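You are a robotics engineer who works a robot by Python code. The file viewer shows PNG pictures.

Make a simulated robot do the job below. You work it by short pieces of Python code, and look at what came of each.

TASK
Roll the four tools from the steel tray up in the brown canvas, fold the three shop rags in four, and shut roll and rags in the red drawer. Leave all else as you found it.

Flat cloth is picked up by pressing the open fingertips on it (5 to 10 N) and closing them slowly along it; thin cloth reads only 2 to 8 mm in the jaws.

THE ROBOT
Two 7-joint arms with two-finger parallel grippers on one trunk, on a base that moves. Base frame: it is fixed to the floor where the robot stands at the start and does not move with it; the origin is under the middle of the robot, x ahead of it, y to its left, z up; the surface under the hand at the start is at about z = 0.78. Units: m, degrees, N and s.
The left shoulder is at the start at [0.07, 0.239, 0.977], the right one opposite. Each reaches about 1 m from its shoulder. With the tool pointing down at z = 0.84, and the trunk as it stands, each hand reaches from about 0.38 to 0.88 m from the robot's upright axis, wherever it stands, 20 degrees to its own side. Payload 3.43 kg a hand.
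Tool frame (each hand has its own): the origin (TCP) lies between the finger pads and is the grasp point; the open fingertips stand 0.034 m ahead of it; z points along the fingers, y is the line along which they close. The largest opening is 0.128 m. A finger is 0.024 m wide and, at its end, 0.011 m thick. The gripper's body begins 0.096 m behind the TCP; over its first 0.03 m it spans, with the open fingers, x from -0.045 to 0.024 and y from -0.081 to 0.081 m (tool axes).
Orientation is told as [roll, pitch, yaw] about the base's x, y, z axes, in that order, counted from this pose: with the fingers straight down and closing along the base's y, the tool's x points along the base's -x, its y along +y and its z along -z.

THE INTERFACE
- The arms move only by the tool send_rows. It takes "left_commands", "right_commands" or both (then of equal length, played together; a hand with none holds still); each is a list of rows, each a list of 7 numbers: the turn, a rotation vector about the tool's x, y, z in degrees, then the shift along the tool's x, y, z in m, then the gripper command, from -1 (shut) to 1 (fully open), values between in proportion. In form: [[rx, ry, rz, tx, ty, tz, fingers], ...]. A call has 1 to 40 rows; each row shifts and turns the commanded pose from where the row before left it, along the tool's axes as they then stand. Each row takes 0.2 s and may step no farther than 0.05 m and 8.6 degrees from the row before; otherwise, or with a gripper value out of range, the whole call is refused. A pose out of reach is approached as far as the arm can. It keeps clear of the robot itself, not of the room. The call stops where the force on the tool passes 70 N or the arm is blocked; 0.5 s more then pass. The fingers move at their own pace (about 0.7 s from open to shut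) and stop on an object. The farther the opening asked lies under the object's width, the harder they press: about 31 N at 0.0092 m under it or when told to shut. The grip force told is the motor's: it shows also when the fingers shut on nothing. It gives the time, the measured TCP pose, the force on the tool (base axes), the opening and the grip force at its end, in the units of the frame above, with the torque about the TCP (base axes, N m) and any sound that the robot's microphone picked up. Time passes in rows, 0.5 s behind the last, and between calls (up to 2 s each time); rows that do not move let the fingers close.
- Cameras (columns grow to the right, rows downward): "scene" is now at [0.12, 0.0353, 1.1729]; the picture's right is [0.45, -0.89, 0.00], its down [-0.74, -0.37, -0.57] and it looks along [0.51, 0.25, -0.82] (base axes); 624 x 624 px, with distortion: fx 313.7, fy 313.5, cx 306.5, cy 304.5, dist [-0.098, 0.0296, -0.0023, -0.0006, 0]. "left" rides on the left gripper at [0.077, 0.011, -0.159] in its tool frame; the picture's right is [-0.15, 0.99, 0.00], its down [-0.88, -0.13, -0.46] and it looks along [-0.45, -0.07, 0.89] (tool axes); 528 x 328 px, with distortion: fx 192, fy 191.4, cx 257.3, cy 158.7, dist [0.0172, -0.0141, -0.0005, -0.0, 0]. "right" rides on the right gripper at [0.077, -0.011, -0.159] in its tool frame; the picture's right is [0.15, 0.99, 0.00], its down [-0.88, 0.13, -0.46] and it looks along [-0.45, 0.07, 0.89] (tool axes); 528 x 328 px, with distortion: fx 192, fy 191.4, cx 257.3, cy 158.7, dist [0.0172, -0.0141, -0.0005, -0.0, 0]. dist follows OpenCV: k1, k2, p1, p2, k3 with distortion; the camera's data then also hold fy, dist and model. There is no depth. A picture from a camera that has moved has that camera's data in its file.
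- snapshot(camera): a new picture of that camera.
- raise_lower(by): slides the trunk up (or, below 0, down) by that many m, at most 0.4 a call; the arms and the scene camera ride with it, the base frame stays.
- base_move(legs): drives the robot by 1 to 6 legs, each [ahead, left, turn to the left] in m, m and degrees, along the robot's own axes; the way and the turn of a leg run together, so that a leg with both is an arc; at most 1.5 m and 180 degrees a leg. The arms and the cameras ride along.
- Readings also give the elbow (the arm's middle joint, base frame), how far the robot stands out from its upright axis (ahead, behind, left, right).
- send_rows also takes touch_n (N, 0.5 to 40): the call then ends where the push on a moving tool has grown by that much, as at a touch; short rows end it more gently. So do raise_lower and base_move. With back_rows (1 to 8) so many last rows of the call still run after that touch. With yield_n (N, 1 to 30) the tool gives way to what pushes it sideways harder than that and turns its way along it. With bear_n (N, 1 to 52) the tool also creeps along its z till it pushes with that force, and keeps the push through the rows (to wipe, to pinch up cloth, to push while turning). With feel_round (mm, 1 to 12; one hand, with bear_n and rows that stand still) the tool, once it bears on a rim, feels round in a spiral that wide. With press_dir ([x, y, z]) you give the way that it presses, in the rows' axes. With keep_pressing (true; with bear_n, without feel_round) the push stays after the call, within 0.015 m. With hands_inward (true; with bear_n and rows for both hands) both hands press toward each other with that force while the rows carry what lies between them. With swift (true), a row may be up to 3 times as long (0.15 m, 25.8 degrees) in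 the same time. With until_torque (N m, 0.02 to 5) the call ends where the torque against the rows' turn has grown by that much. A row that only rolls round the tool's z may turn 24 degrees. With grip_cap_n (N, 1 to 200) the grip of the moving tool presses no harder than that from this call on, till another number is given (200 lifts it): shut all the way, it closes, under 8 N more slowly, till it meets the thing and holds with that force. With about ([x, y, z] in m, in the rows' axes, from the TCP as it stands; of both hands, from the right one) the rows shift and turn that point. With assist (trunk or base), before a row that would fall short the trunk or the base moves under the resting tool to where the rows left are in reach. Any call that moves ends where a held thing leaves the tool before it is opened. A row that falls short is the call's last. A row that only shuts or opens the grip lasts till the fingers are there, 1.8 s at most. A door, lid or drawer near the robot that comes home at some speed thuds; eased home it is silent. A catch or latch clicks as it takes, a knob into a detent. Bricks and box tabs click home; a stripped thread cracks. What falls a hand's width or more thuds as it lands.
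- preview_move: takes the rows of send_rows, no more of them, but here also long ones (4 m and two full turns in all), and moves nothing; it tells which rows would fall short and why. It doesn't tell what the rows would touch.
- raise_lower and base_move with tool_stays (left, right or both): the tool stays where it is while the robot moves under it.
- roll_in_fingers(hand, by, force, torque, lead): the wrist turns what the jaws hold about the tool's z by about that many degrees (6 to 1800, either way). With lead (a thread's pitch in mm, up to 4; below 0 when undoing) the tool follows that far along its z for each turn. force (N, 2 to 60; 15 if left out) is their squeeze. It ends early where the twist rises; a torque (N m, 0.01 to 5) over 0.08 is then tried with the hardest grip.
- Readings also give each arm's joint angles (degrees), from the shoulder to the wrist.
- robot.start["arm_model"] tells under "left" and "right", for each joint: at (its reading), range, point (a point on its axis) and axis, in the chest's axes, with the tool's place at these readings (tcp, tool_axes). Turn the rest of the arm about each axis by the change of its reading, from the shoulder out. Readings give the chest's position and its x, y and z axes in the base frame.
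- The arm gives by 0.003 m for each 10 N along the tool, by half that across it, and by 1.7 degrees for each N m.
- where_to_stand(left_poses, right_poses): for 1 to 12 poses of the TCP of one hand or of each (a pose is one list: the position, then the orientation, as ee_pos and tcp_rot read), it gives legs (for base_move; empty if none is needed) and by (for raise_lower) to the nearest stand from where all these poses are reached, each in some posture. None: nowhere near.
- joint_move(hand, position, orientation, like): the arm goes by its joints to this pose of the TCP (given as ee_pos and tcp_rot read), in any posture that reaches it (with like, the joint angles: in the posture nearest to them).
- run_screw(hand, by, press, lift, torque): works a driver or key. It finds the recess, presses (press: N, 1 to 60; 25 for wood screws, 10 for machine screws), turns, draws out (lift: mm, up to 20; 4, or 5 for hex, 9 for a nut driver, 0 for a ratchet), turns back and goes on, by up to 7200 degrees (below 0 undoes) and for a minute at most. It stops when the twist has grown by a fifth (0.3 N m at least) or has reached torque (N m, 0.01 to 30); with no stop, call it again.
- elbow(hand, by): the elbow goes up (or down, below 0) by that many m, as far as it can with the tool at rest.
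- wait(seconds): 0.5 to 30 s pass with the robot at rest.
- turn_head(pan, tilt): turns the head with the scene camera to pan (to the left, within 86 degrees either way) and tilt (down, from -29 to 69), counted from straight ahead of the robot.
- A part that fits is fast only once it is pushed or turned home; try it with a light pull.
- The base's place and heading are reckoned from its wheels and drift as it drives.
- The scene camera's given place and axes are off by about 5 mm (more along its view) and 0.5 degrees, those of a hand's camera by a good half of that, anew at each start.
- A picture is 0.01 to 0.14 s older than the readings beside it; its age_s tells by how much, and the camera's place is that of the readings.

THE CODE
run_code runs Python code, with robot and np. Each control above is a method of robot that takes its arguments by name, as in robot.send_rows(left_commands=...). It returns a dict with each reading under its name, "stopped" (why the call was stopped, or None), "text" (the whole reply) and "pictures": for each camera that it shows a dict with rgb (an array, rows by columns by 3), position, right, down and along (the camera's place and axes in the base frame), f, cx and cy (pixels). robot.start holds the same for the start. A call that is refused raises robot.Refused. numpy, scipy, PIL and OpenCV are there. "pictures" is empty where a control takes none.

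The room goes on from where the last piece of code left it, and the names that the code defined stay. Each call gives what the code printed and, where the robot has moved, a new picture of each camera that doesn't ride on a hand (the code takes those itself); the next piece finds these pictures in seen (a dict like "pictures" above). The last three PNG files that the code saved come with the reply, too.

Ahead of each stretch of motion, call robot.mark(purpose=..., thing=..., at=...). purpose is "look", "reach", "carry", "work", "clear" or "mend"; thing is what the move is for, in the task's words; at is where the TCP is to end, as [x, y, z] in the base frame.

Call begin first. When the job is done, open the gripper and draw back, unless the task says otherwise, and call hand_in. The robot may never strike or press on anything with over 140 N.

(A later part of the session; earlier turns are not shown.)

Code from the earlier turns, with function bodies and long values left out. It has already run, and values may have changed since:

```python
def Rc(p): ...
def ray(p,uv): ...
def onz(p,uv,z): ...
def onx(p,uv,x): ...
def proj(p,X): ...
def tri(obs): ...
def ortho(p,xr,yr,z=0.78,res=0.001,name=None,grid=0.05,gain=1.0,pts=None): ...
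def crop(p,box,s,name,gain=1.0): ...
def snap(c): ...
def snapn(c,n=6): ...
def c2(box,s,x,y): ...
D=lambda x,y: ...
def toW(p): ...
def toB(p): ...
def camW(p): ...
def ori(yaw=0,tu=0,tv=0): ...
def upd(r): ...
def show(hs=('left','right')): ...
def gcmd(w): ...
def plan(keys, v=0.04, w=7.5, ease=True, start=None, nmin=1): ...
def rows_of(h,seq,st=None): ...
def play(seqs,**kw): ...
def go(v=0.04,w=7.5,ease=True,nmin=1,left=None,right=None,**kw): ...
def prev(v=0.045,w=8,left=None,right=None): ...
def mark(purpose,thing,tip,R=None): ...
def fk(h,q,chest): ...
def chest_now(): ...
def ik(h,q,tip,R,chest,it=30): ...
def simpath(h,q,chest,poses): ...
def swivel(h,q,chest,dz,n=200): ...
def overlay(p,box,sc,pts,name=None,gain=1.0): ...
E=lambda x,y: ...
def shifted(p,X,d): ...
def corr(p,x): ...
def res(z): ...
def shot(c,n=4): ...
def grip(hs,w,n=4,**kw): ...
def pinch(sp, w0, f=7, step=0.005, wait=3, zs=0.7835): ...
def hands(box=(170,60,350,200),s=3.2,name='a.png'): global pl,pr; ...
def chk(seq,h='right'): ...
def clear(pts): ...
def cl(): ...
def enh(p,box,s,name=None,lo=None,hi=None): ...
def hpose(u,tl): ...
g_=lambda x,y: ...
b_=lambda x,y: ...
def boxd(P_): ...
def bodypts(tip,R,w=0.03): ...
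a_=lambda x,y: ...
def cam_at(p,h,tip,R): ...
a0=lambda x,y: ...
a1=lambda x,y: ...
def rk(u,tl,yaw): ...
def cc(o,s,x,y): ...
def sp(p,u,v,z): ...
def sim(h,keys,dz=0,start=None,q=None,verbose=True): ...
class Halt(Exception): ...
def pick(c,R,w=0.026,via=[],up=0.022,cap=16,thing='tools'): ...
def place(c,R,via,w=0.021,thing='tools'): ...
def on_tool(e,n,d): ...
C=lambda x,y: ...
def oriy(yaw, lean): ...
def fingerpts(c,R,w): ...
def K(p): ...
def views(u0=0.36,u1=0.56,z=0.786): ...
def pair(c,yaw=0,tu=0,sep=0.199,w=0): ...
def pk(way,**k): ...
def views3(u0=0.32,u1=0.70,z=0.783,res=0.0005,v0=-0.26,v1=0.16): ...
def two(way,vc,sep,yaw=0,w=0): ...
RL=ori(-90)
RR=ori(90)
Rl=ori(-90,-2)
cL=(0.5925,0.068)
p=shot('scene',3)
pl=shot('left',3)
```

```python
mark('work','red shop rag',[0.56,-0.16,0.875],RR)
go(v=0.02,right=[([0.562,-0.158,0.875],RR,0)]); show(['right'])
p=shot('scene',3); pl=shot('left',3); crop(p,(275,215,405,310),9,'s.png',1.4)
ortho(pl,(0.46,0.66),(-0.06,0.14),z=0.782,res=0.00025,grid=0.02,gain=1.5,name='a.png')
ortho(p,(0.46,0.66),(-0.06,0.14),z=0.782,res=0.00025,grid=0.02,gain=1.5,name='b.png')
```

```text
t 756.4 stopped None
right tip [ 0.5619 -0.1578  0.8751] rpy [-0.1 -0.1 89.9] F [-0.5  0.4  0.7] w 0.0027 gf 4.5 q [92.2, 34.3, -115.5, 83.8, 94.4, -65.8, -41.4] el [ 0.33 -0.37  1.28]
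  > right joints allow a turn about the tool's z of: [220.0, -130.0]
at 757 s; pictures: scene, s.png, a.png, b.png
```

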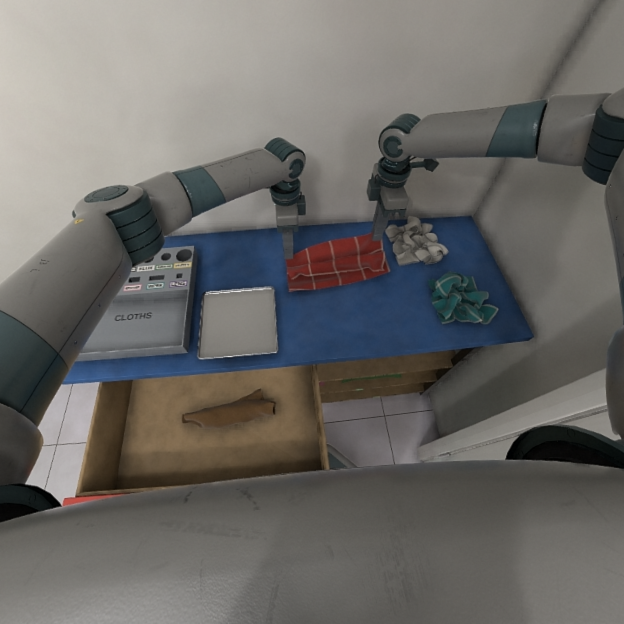

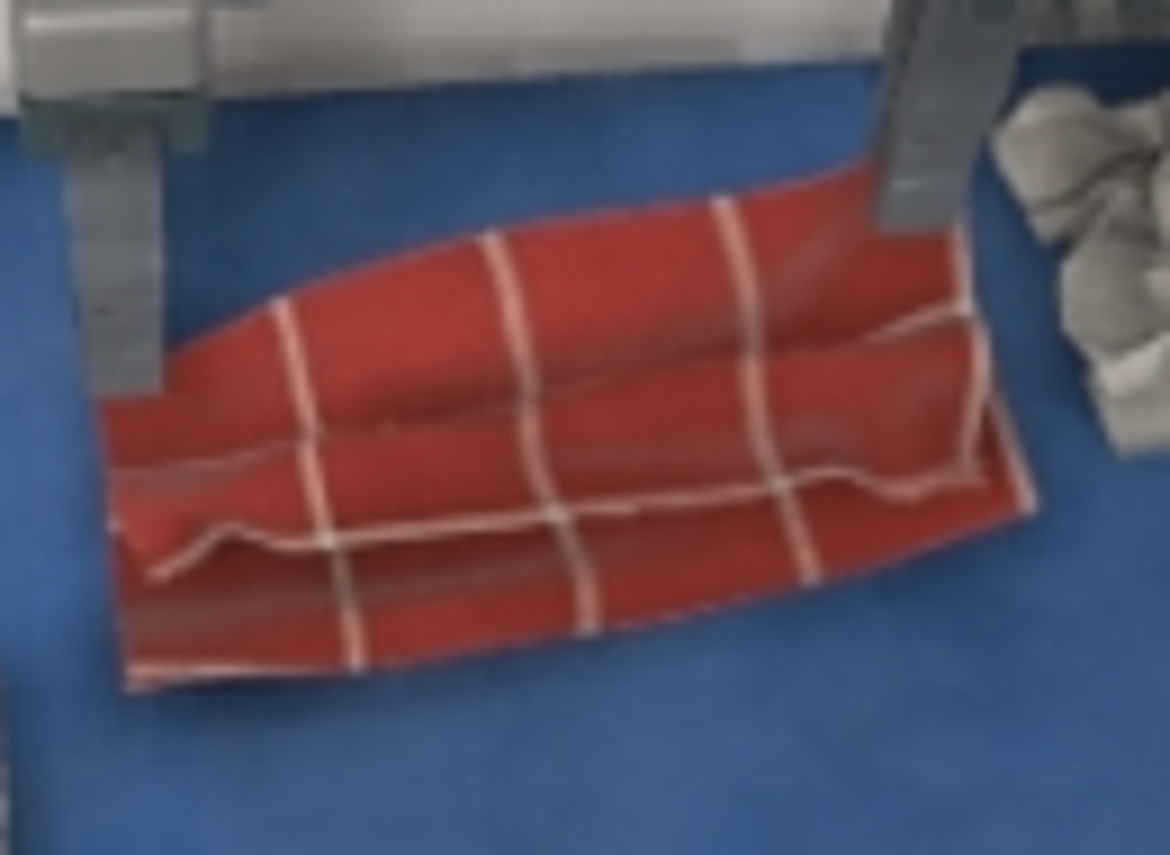

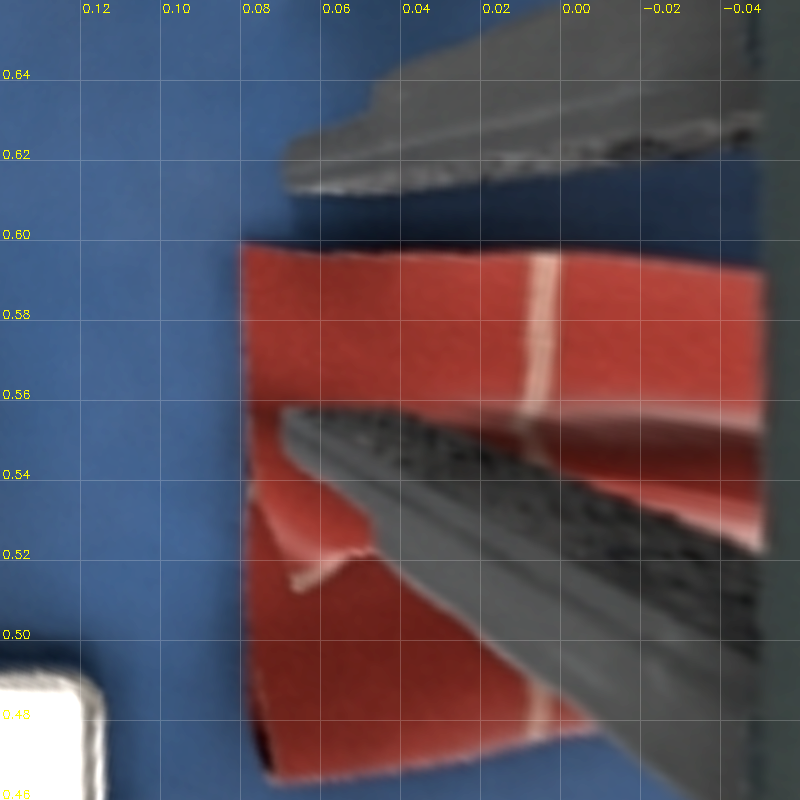

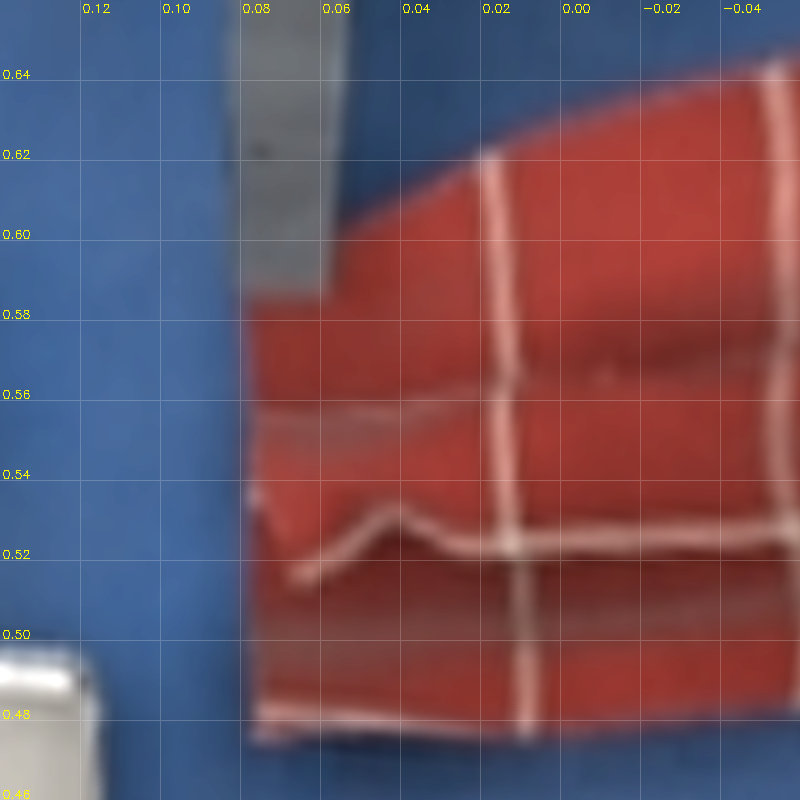

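```python
cL=(0.5865,0.061)
mark('reach','red shop rag',[*cL,0.783],RL)
pinch({'left':(cL,RL,-1)},0.035,f=6,step=0.005,wait=2)
pl=shot('left',2); crop(pl,(170,60,360,200),5,'a.png',1.5)
```

```text
t 765.5 stopped None
left tip [0.5714 0.0612 0.7826] rpy [  0.2  -0.3 -90.2] F [1.9 1.1 6.1] w 0.0034 gf 3.6 q [68.9, 2.4, -88.1, 56.5, 71.5, -78.7, -35.0] el [0.35 0.32 1.13]
  > left joints allow a turn about the tool's z of: [130.0, -230.0]
at 766 s; pictures: scene, a.png
```

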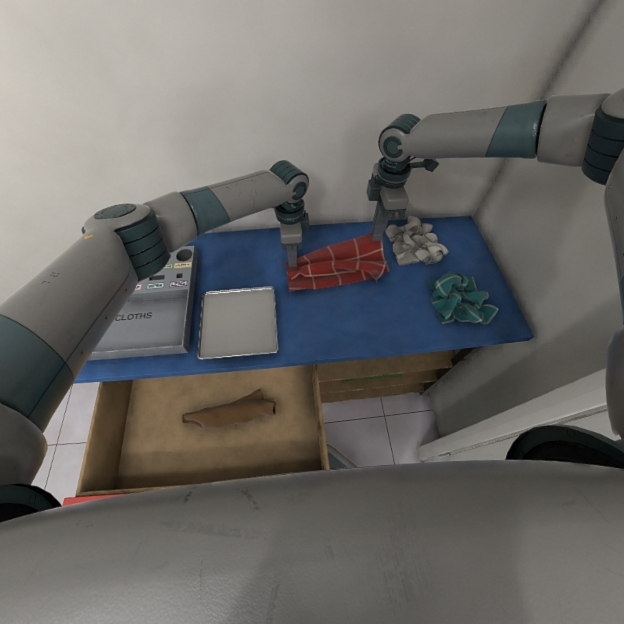

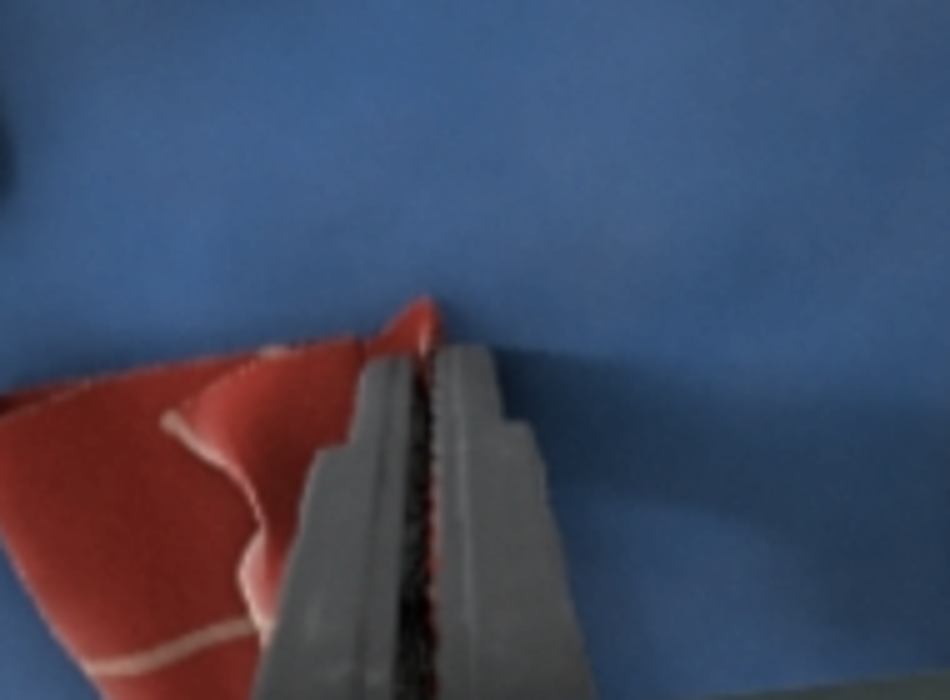

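```python
SEP=0.234
KK=dict(left=[([0.568,0.063,0.83],RL,0),([0.565,0.069,0.92],RL,0),([0.585,0.071,1.0],RL,0),([0.60,0.071,1.065],RL,0)],right=[([0.562,-0.160,0.89],RR,0),([0.565,-0.163,0.935],RR,0),([0.585,-0.163,1.0],RR,0),([0.60,-0.163,1.065],RR,0)])
c_,e_=chk(plan(KK,0.03)['right']); assert c_>0.02
mark('work','red shop rag',[0.60,-0.163,1.065],RR)
go(v=0.035,**KK); show(['left','right'])
p=shot('scene',3); crop(p,(250,120,470,300),5,'s.png',1.4); hands((150,40,380,220),4)
```

```text
right clear 0.060 err 0.000 [ 106.   33. -110.   76.  105.  -82.  -50.]
t 768.1 stopped None
left tip [0.5995 0.0704 1.0626] rpy [ -0.3   0.2 -89.9] F [-0.  -0.4 -0.1] w 0.0019 gf 31.2 q [89.4, 3.9, -78.5, 60.8, 83.7, -99.8, -34.0] el [0.38 0.33 1.28]
right tip [ 0.6    -0.1631  1.0651] rpy [-0.1 -0.1 89.9] F [-0.4  0.8  0.7] w 0.0027 gf 4.0 q [106.3, 33.1, -110.4, 77.2, 105.7, -82.0, -49.0] el [ 0.32 -0.36  1.38]
  > left joints allow a turn about the tool's z of: [130.0, -210.0]
  > right joints allow a turn about the tool's z of: [230.0, -120.0]
at 769 s; pictures: scene, s.png, a.png
```

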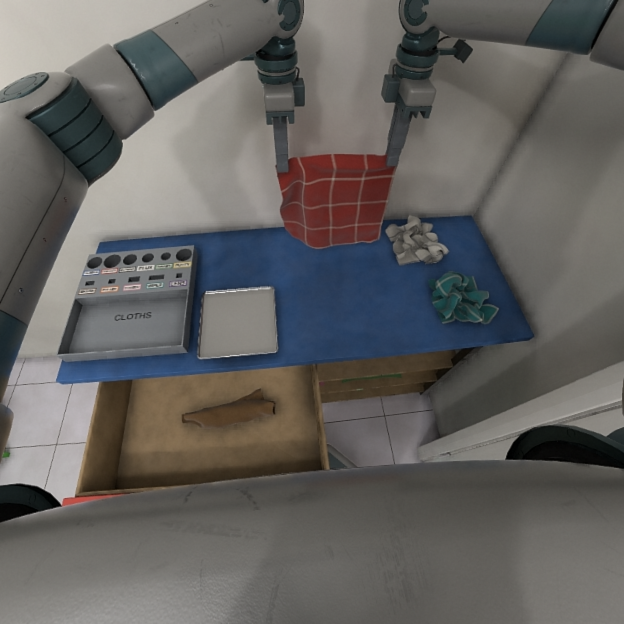

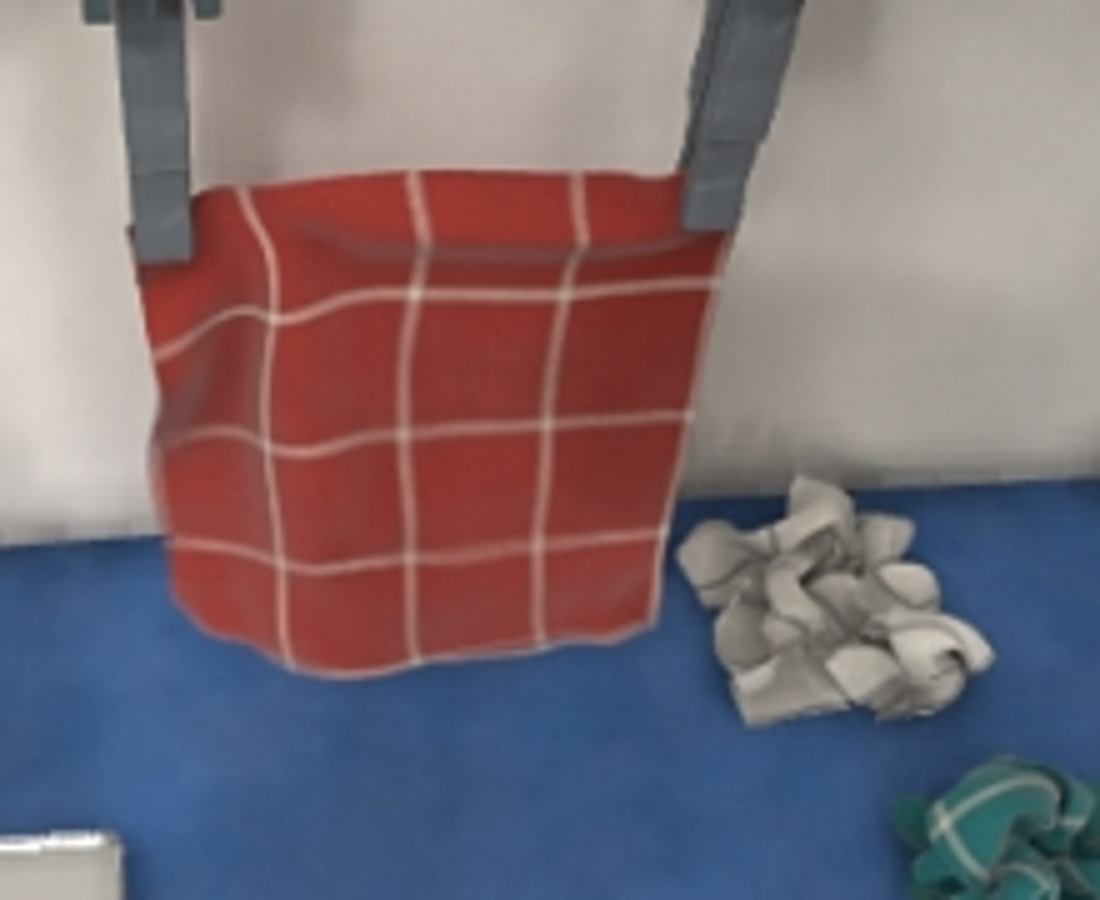

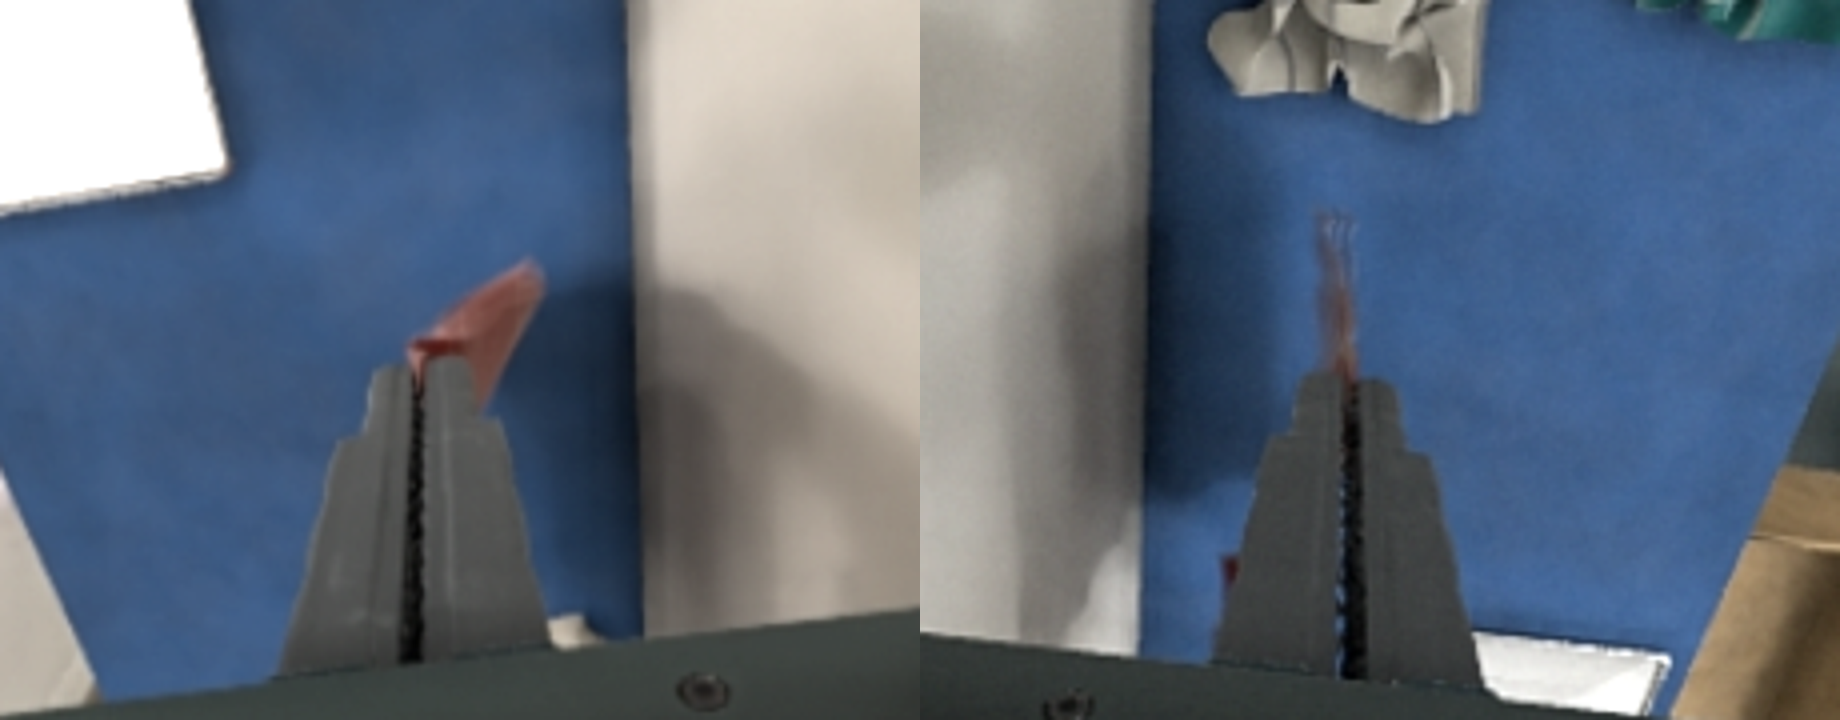

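```python
SEP=0.238; VB=-0.044
KK=two([(0.618,1.045),(0.585,1.015),(0.505,0.95),(0.43,0.885)],VB,SEP)
for i,dz in enumerate([0.004,0.006,0.006,0.006]): KK['left'][i][0][2]+=dz
c_,e_=chk(plan(KK,0.03)['right']); assert c_>0.02
mark('work','red shop rag',[0.43,VB-SEP/2,0.885],RR)
go(v=0.022,**KK); show(['left','right']); cl()
p=shot('scene',3); pl=shot('left',2); pr=shot('right',2); views3(0.38,0.68)
```

```text
right clear 0.028 err 0.000 [  97.   44. -120.  112.   85.  -65.  -22.]
t 772.3 stopped None
left tip [0.4304 0.0747 0.8908] rpy [  0.2  -0.2 -89.8] F [ 0.2 -1.   0.1] w 0.0019 gf 31.7 q [72.9, 14.7, -85.7, 99.6, 73.2, -92.3, -6.3] el [0.36 0.41 1.16]
right tip [ 0.4291 -0.1644  0.885 ] rpy [ 0.   0.3 90.3] F [0.2 0.7 0.9] w 0.0027 gf 4.5 q [96.9, 44.9, -119.8, 112.4, 84.4, -65.3, -22.4] el [ 0.28 -0.43  1.3 ]
  > left joints allow a turn about the tool's z of: [160.0, -190.0]
  > right joints allow a turn about the tool's z of: [190.0, -150.0]
clear now 0.025 stands out [0.61, 0.3, 0.38, 0.6] chest [-0.1118  0.0866  1.2792]
at 772 s; pictures: scene, s.png, a.png
```

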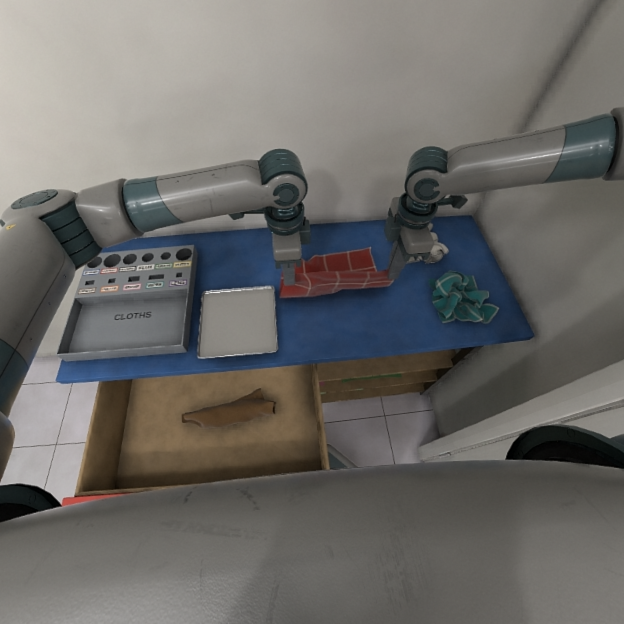

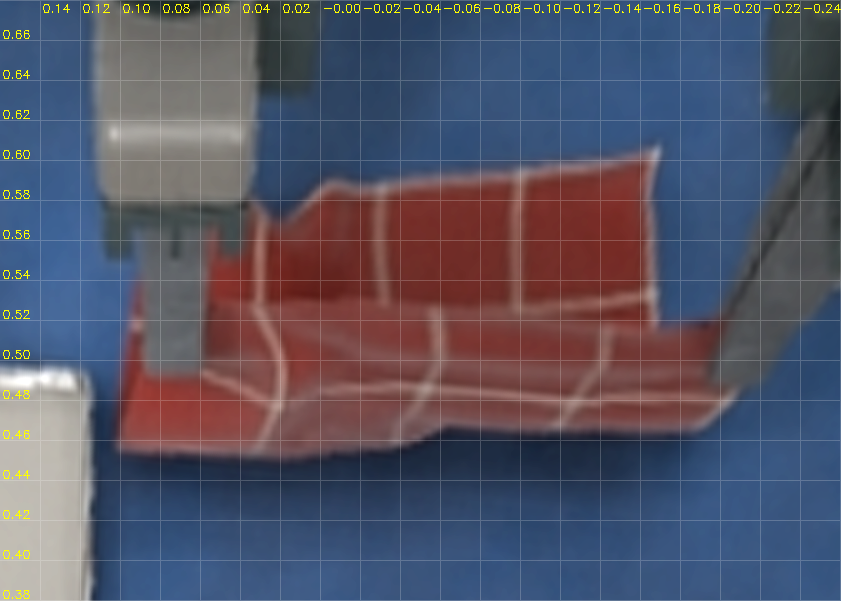

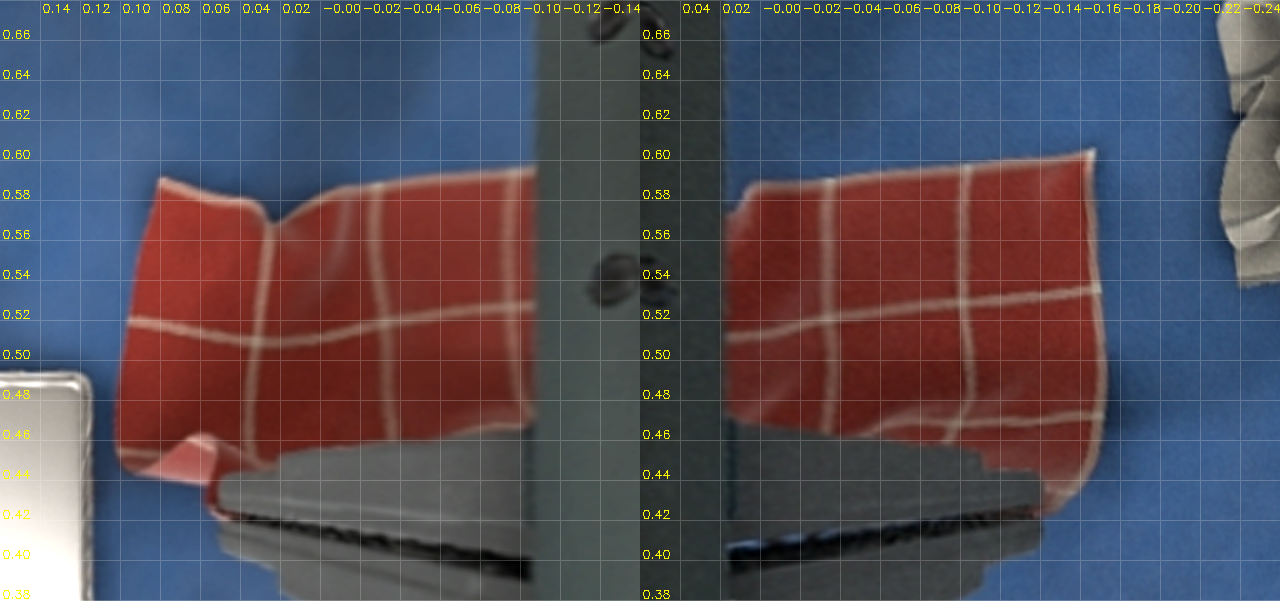

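```python
RLt=ori(-90,0,14)
KK=dict(left=[([0.52,0.074,0.975],ori(-90,0,7),0),([0.605,0.074,1.062],RLt,0)],right=[([0.52,-0.163,0.972],RR,0),([0.605,-0.163,1.06],RR,0)])
prev(**KK)
mark('mend','red shop rag',[0.605,-0.163,1.06],RR)
go(v=0.035,**KK); show(['left','right'])
p=shot('scene',3); crop(p,(250,120,470,300),5,'s.png',1.4); hands((150,40,380,220),4)
```

```text
6 rows: every row is in reach
t 775.6 stopped None
left tip [0.6046 0.0734 1.0609] rpy [  0.   14.1 -90. ] F [ 0.4 -0.1  0.3] w 0.0019 gf 31.0 q [92.1, -4.7, -85.2, 49.9, 79.8, -106.0, -37.3] el [0.38 0.26 1.3 ]
right tip [ 0.6051 -0.1639  1.0595] rpy [ 0.1  0.2 89.8] F [-0.1  0.9  0.7] w 0.0027 gf 4.8 q [105.9, 32.3, -110.9, 75.6, 105.8, -81.8, -49.7] el [ 0.32 -0.35  1.37]
  > left joints allow a turn about the tool's z of: [130.0, -210.0]
  > right joints allow a turn about the tool's z of: [230.0, -120.0]
at 776 s; pictures: scene, s.png, a.png
```

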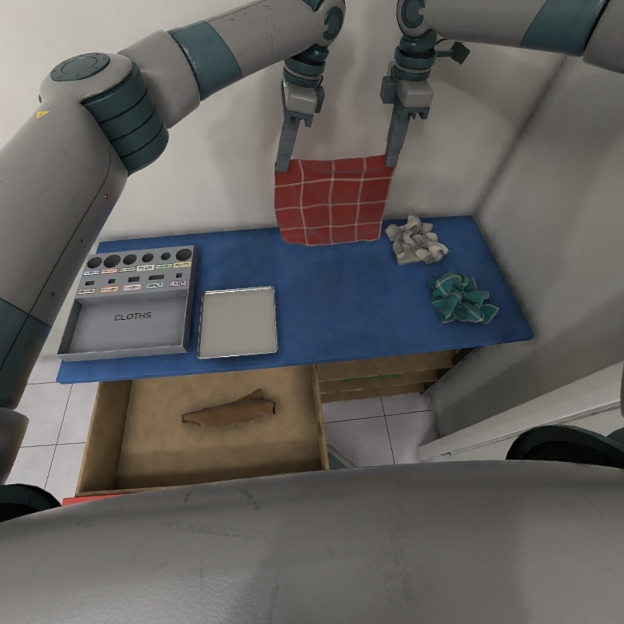

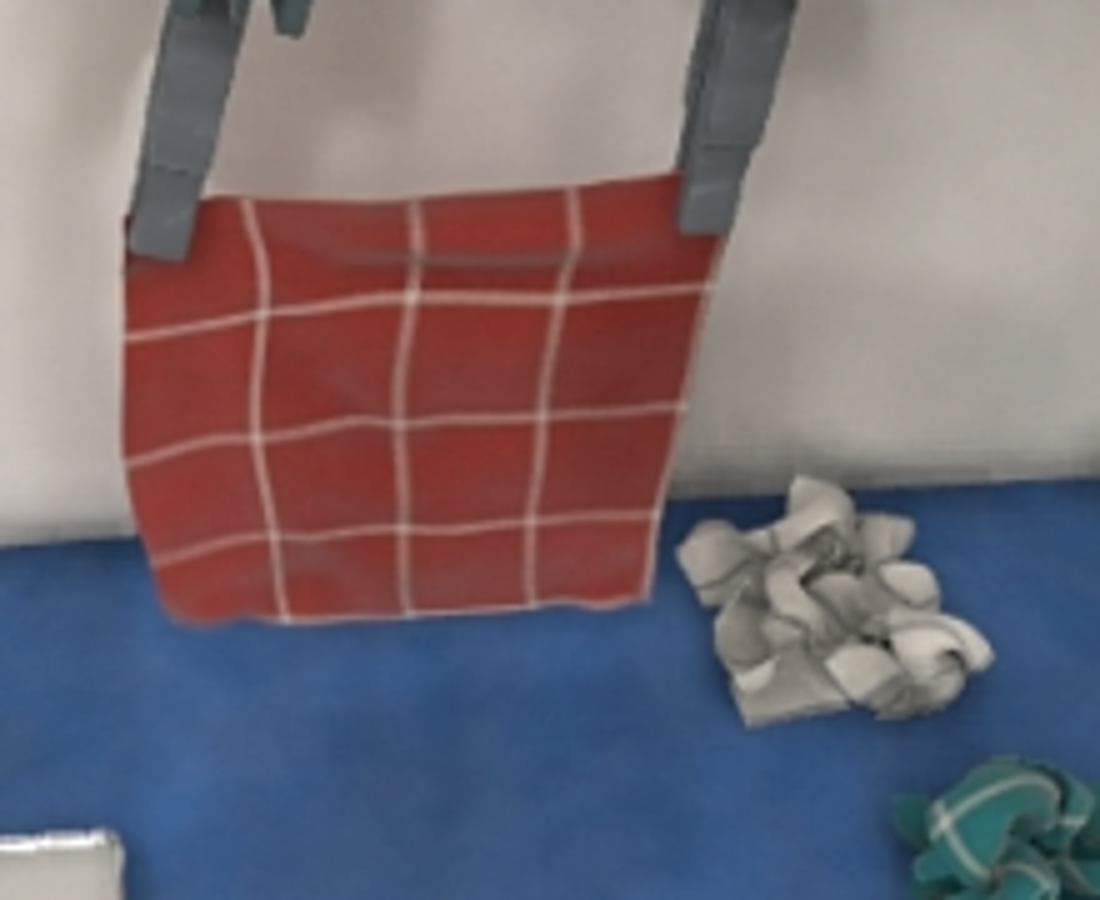

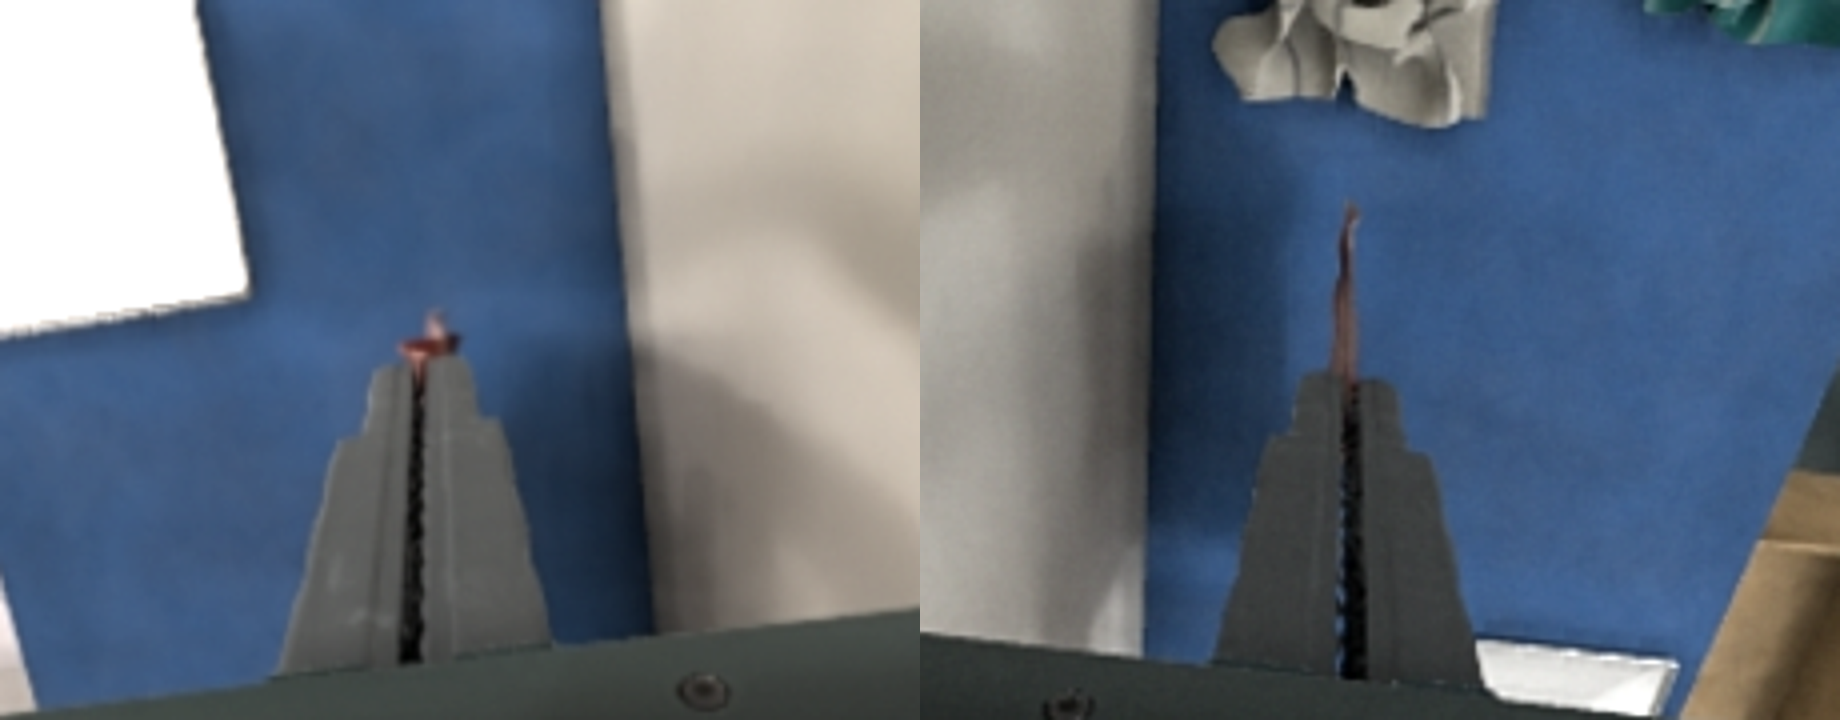

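```python
def lr(way,vl,vr,tvl=0,tvr=0,dl=(0,0),w=0):
    L=[];R_=[]
    for a in way:
        tu=a[2] if len(a)>2 else 0
        L.append(([a[0]+dl[0],vl,a[1]+dl[1]],ori(-90,tu,tvl),w)); R_.append(([a[0],vr,a[1]],ori(90,tu,tvr),w))
    return dict(left=L,right=R_)
KK=lr([(0.612,1.04),(0.578,1.012),(0.502,0.949),(0.435,0.888)],0.074,-0.163,tvl=14,dl=(0,0.003))
c_,e_=chk(plan(KK,0.03)['right']); prev(**KK); assert c_>0.02
mark('work','red shop rag',[0.435,-0.163,0.888],RR)
go(v=0.022,**KK); show(['left','right']); cl()
p=shot('scene',3); pl=shot('left',2); pr=shot('right',2); views3(0.38,0.68)
```

```text
right clear 0.030 err 0.000 [  97.   44. -120.  111.   86.  -65.  -23.]
6 rows: every row is in reach
t 781.6 stopped None
left tip [0.4354 0.0742 0.8914] rpy [  0.   14.1 -90. ] F [ 0.5 -0.2  0.6] w 0.0019 gf 30.9 q [79.0, 5.7, -94.5, 90.6, 77.6, -98.6, -4.5] el [0.37 0.34 1.19]
right tip [ 0.4356 -0.162   0.8877] rpy [ 0.1 -0.4 89.8] F [-0.1  0.4  1. ] w 0.0027 gf 4.3 q [97.6, 44.4, -120.2, 111.3, 85.9, -64.6, -23.1] el [ 0.28 -0.43  1.31]
  > left joints allow a turn about the tool's z of: [160.0, -180.0]
  > right joints allow a turn about the tool's z of: [190.0, -140.0]
clear now 0.028 stands out [0.62, 0.3, 0.31, 0.6] chest [-0.1118  0.0862  1.2786]
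at 782 s; pictures: scene, s.png, a.png
```

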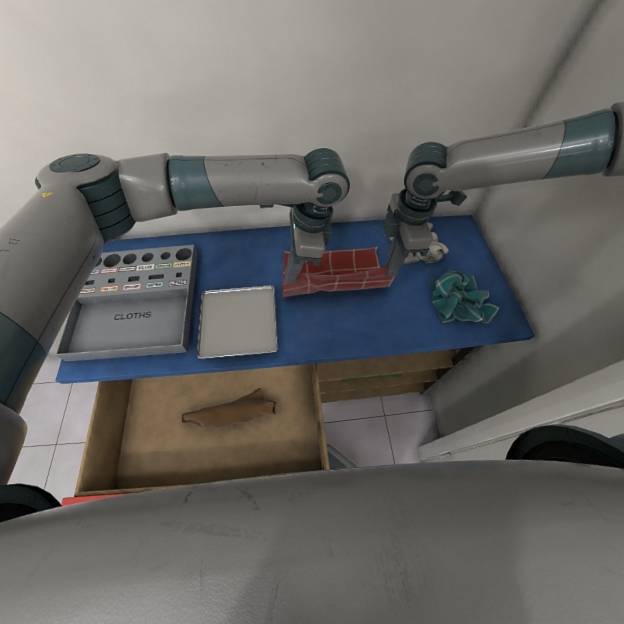

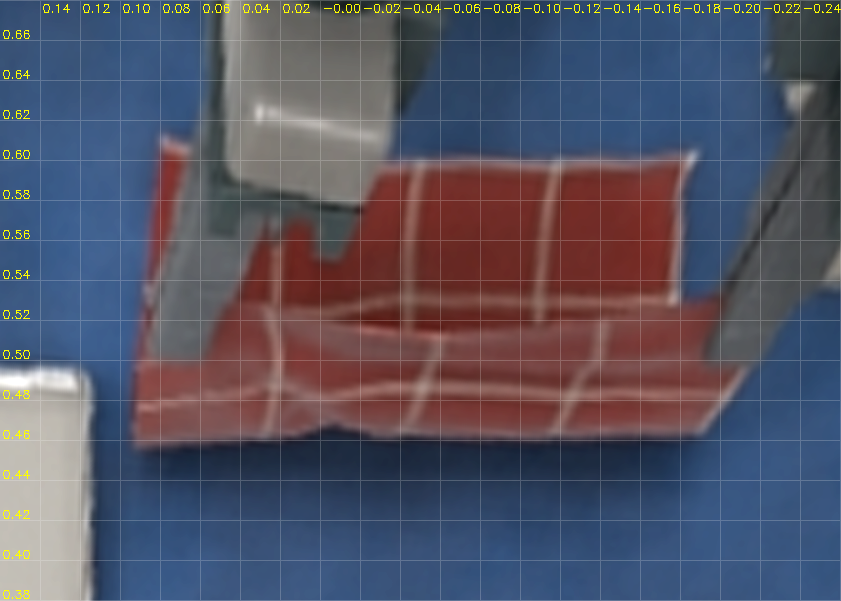

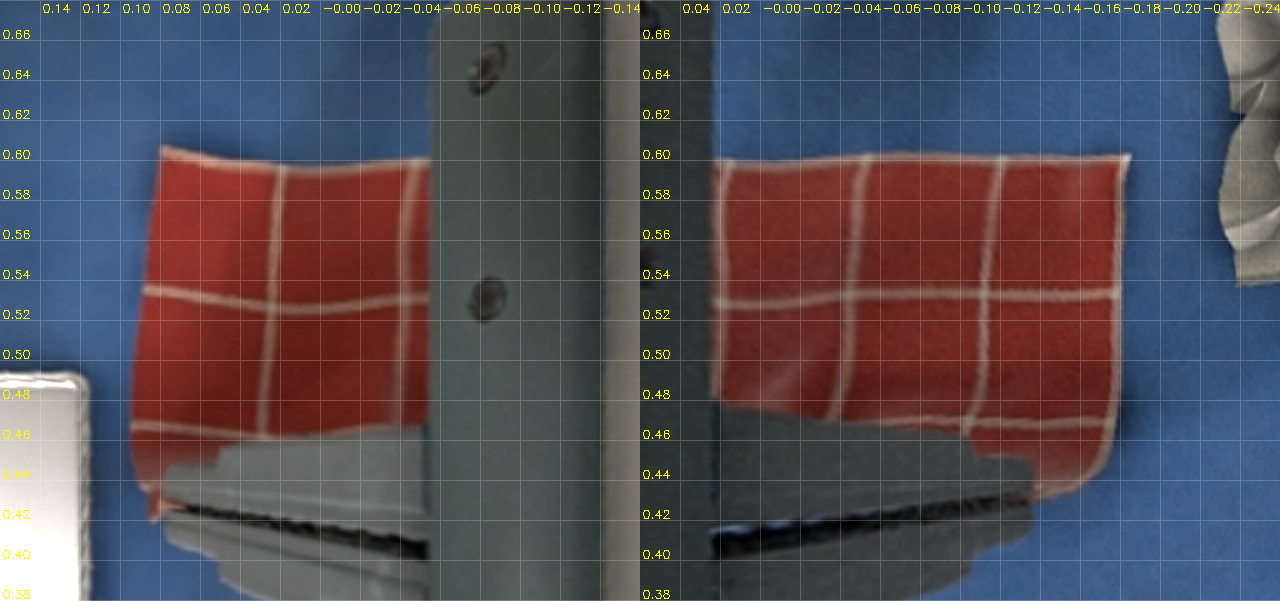

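```python
KK=lr([(0.462,0.888),(0.506,0.862),(0.539,0.828),(0.557,0.802)],0.069,-0.168,tvl=14,dl=(0.002,0.002))
KK['left'][0][0][1]=0.073; KK['right'][0][0][1]=-0.164
c_,e_=chk(plan(KK,0.03)['right']); assert c_>0.02
mark('work','red shop rag',[0.557,-0.168,0.802],RR)
go(v=0.018,**KK); show(['left','right'])
p=shot('scene',3); pl=shot('left',2); pr=shot('right',2); views3(0.42,0.68); crop(p,(275,235,405,310),10,'b.png',1.5)
```

```text
right clear 0.036 err 0.000 [  86.   33. -118.   79.   93.  -60.  -43.]
t 784.3 stopped None
left tip [0.5592 0.068  0.8042] rpy [  0.   14.1 -90. ] F [0.5 0.2 0.6] w 0.0019 gf 30.8 q [73.8, -4.3, -96.8, 52.7, 72.7, -88.0, -30.0] el [0.36 0.27 1.16]
right tip [ 0.5575 -0.1674  0.8023] rpy [-0.2  0.1 90.3] F [0.1 0.2 1.3] w 0.0027 gf 4.3 q [86.5, 33.2, -117.6, 80.0, 91.8, -60.2, -42.7] el [ 0.33 -0.36  1.24]
  > left joints allow a turn about the tool's z of: [140.0, -210.0]
  > right joints allow a turn about the tool's z of: [220.0, -120.0]
at 784 s; pictures: scene, s.png, a.png, b.png
```

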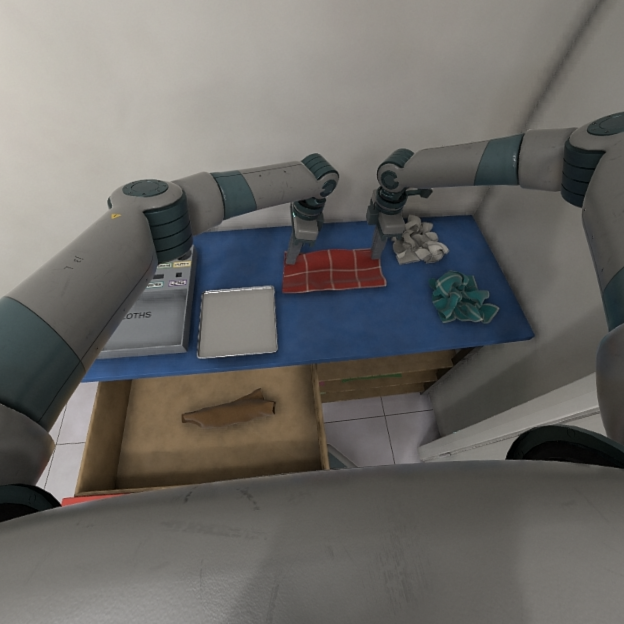

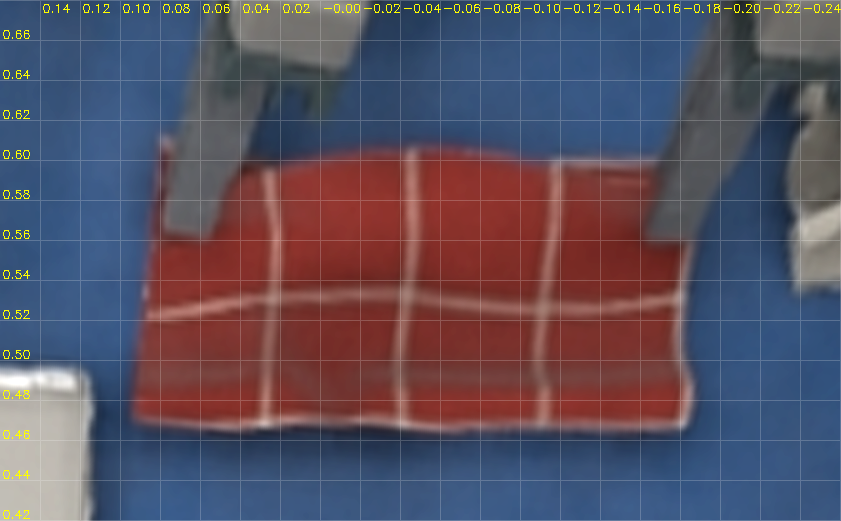

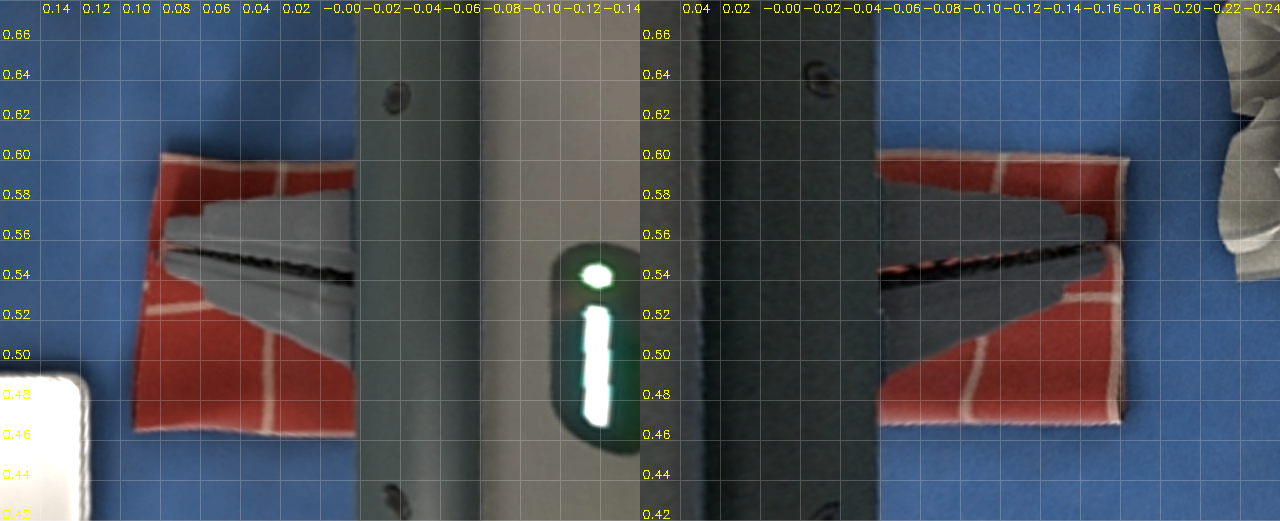

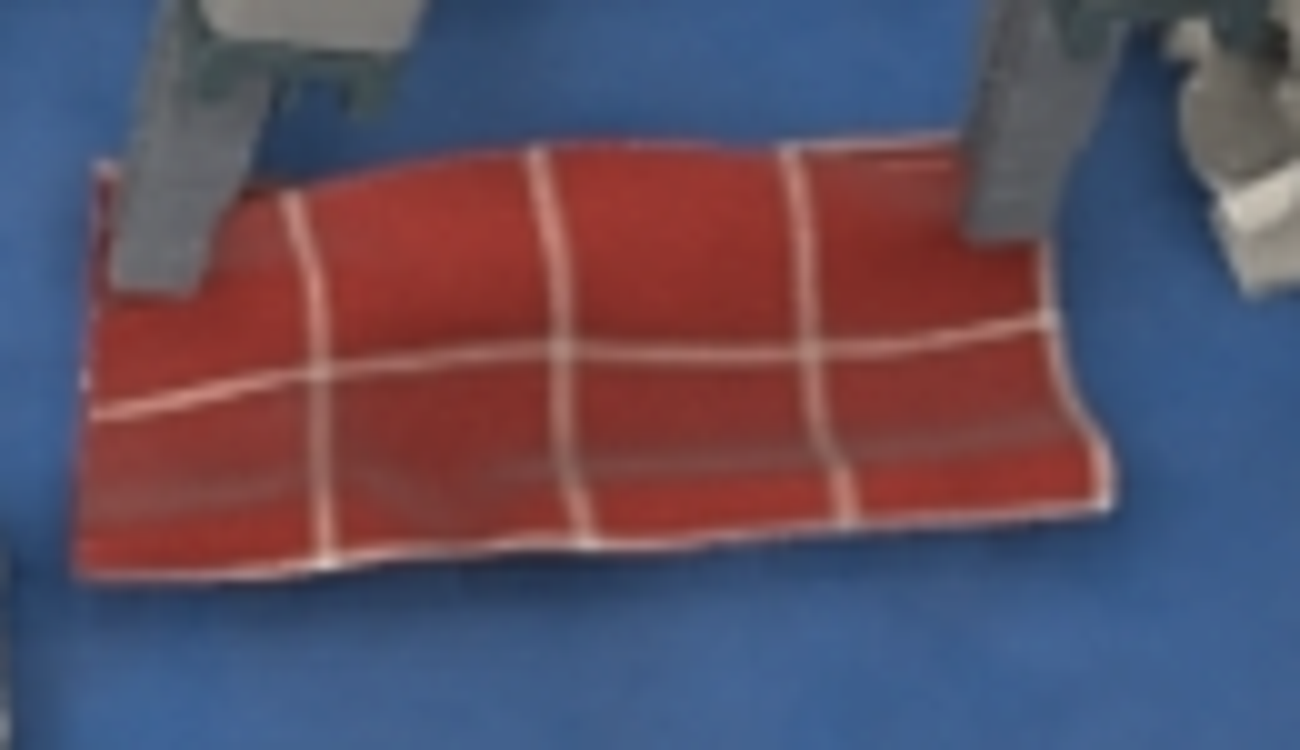

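```python
go(v=0.008,left=[([0.572,0.067,0.795],ori(-90,0,10),0)],right=[([0.566,-0.168,0.793],RR,0)])
mark('clear','red shop rag',[0.61,-0.17,0.83],RR)
go(v=0.012,nmin=2,left=[([0.581,0.067,0.795],ori(-90,0,9),0.022)],right=[([0.575,-0.168,0.793],RR,0.022)])
go(v=0.02,left=[([0.607,0.068,0.80],ori(-90,0,6),0.026),([0.617,0.075,0.835],ori(-90,0,2),0.03)],right=[([0.603,-0.169,0.798],RR,0.026),([0.614,-0.172,0.835],RR,0.03)]); show(['left','right'])
p=shot('scene',3); pl=shot('left',2); pr=shot('right',2); views3(0.42,0.68); crop(p,(275,235,405,310),10,'b.png',1.5)
```

```text
t 788.1 stopped None
left tip [0.617  0.0758 0.835 ] rpy [ -0.1   2.  -90. ] F [ 0.  -0.3  0. ] w 0.03 gf 0.0 q [75.4, -1.0, -90.0, 46.1, 77.7, -81.3, -42.2] el [0.37 0.29 1.17]
right tip [ 0.6146 -0.1712  0.835 ] rpy [-0.1  0.1 90. ] F [-0.6  0.3  0.5] w 0.0285 gf 0.2 q [87.1, 28.7, -114.8, 66.7, 98.1, -64.8, -52.8] el [ 0.34 -0.33  1.25]
  > left joints allow a turn about the tool's z of: [120.0, -220.0]
  > right joints allow a turn about the tool's z of: [230.0, -110.0]
at 788 s; pictures: scene, s.png, a.png, b.png
```

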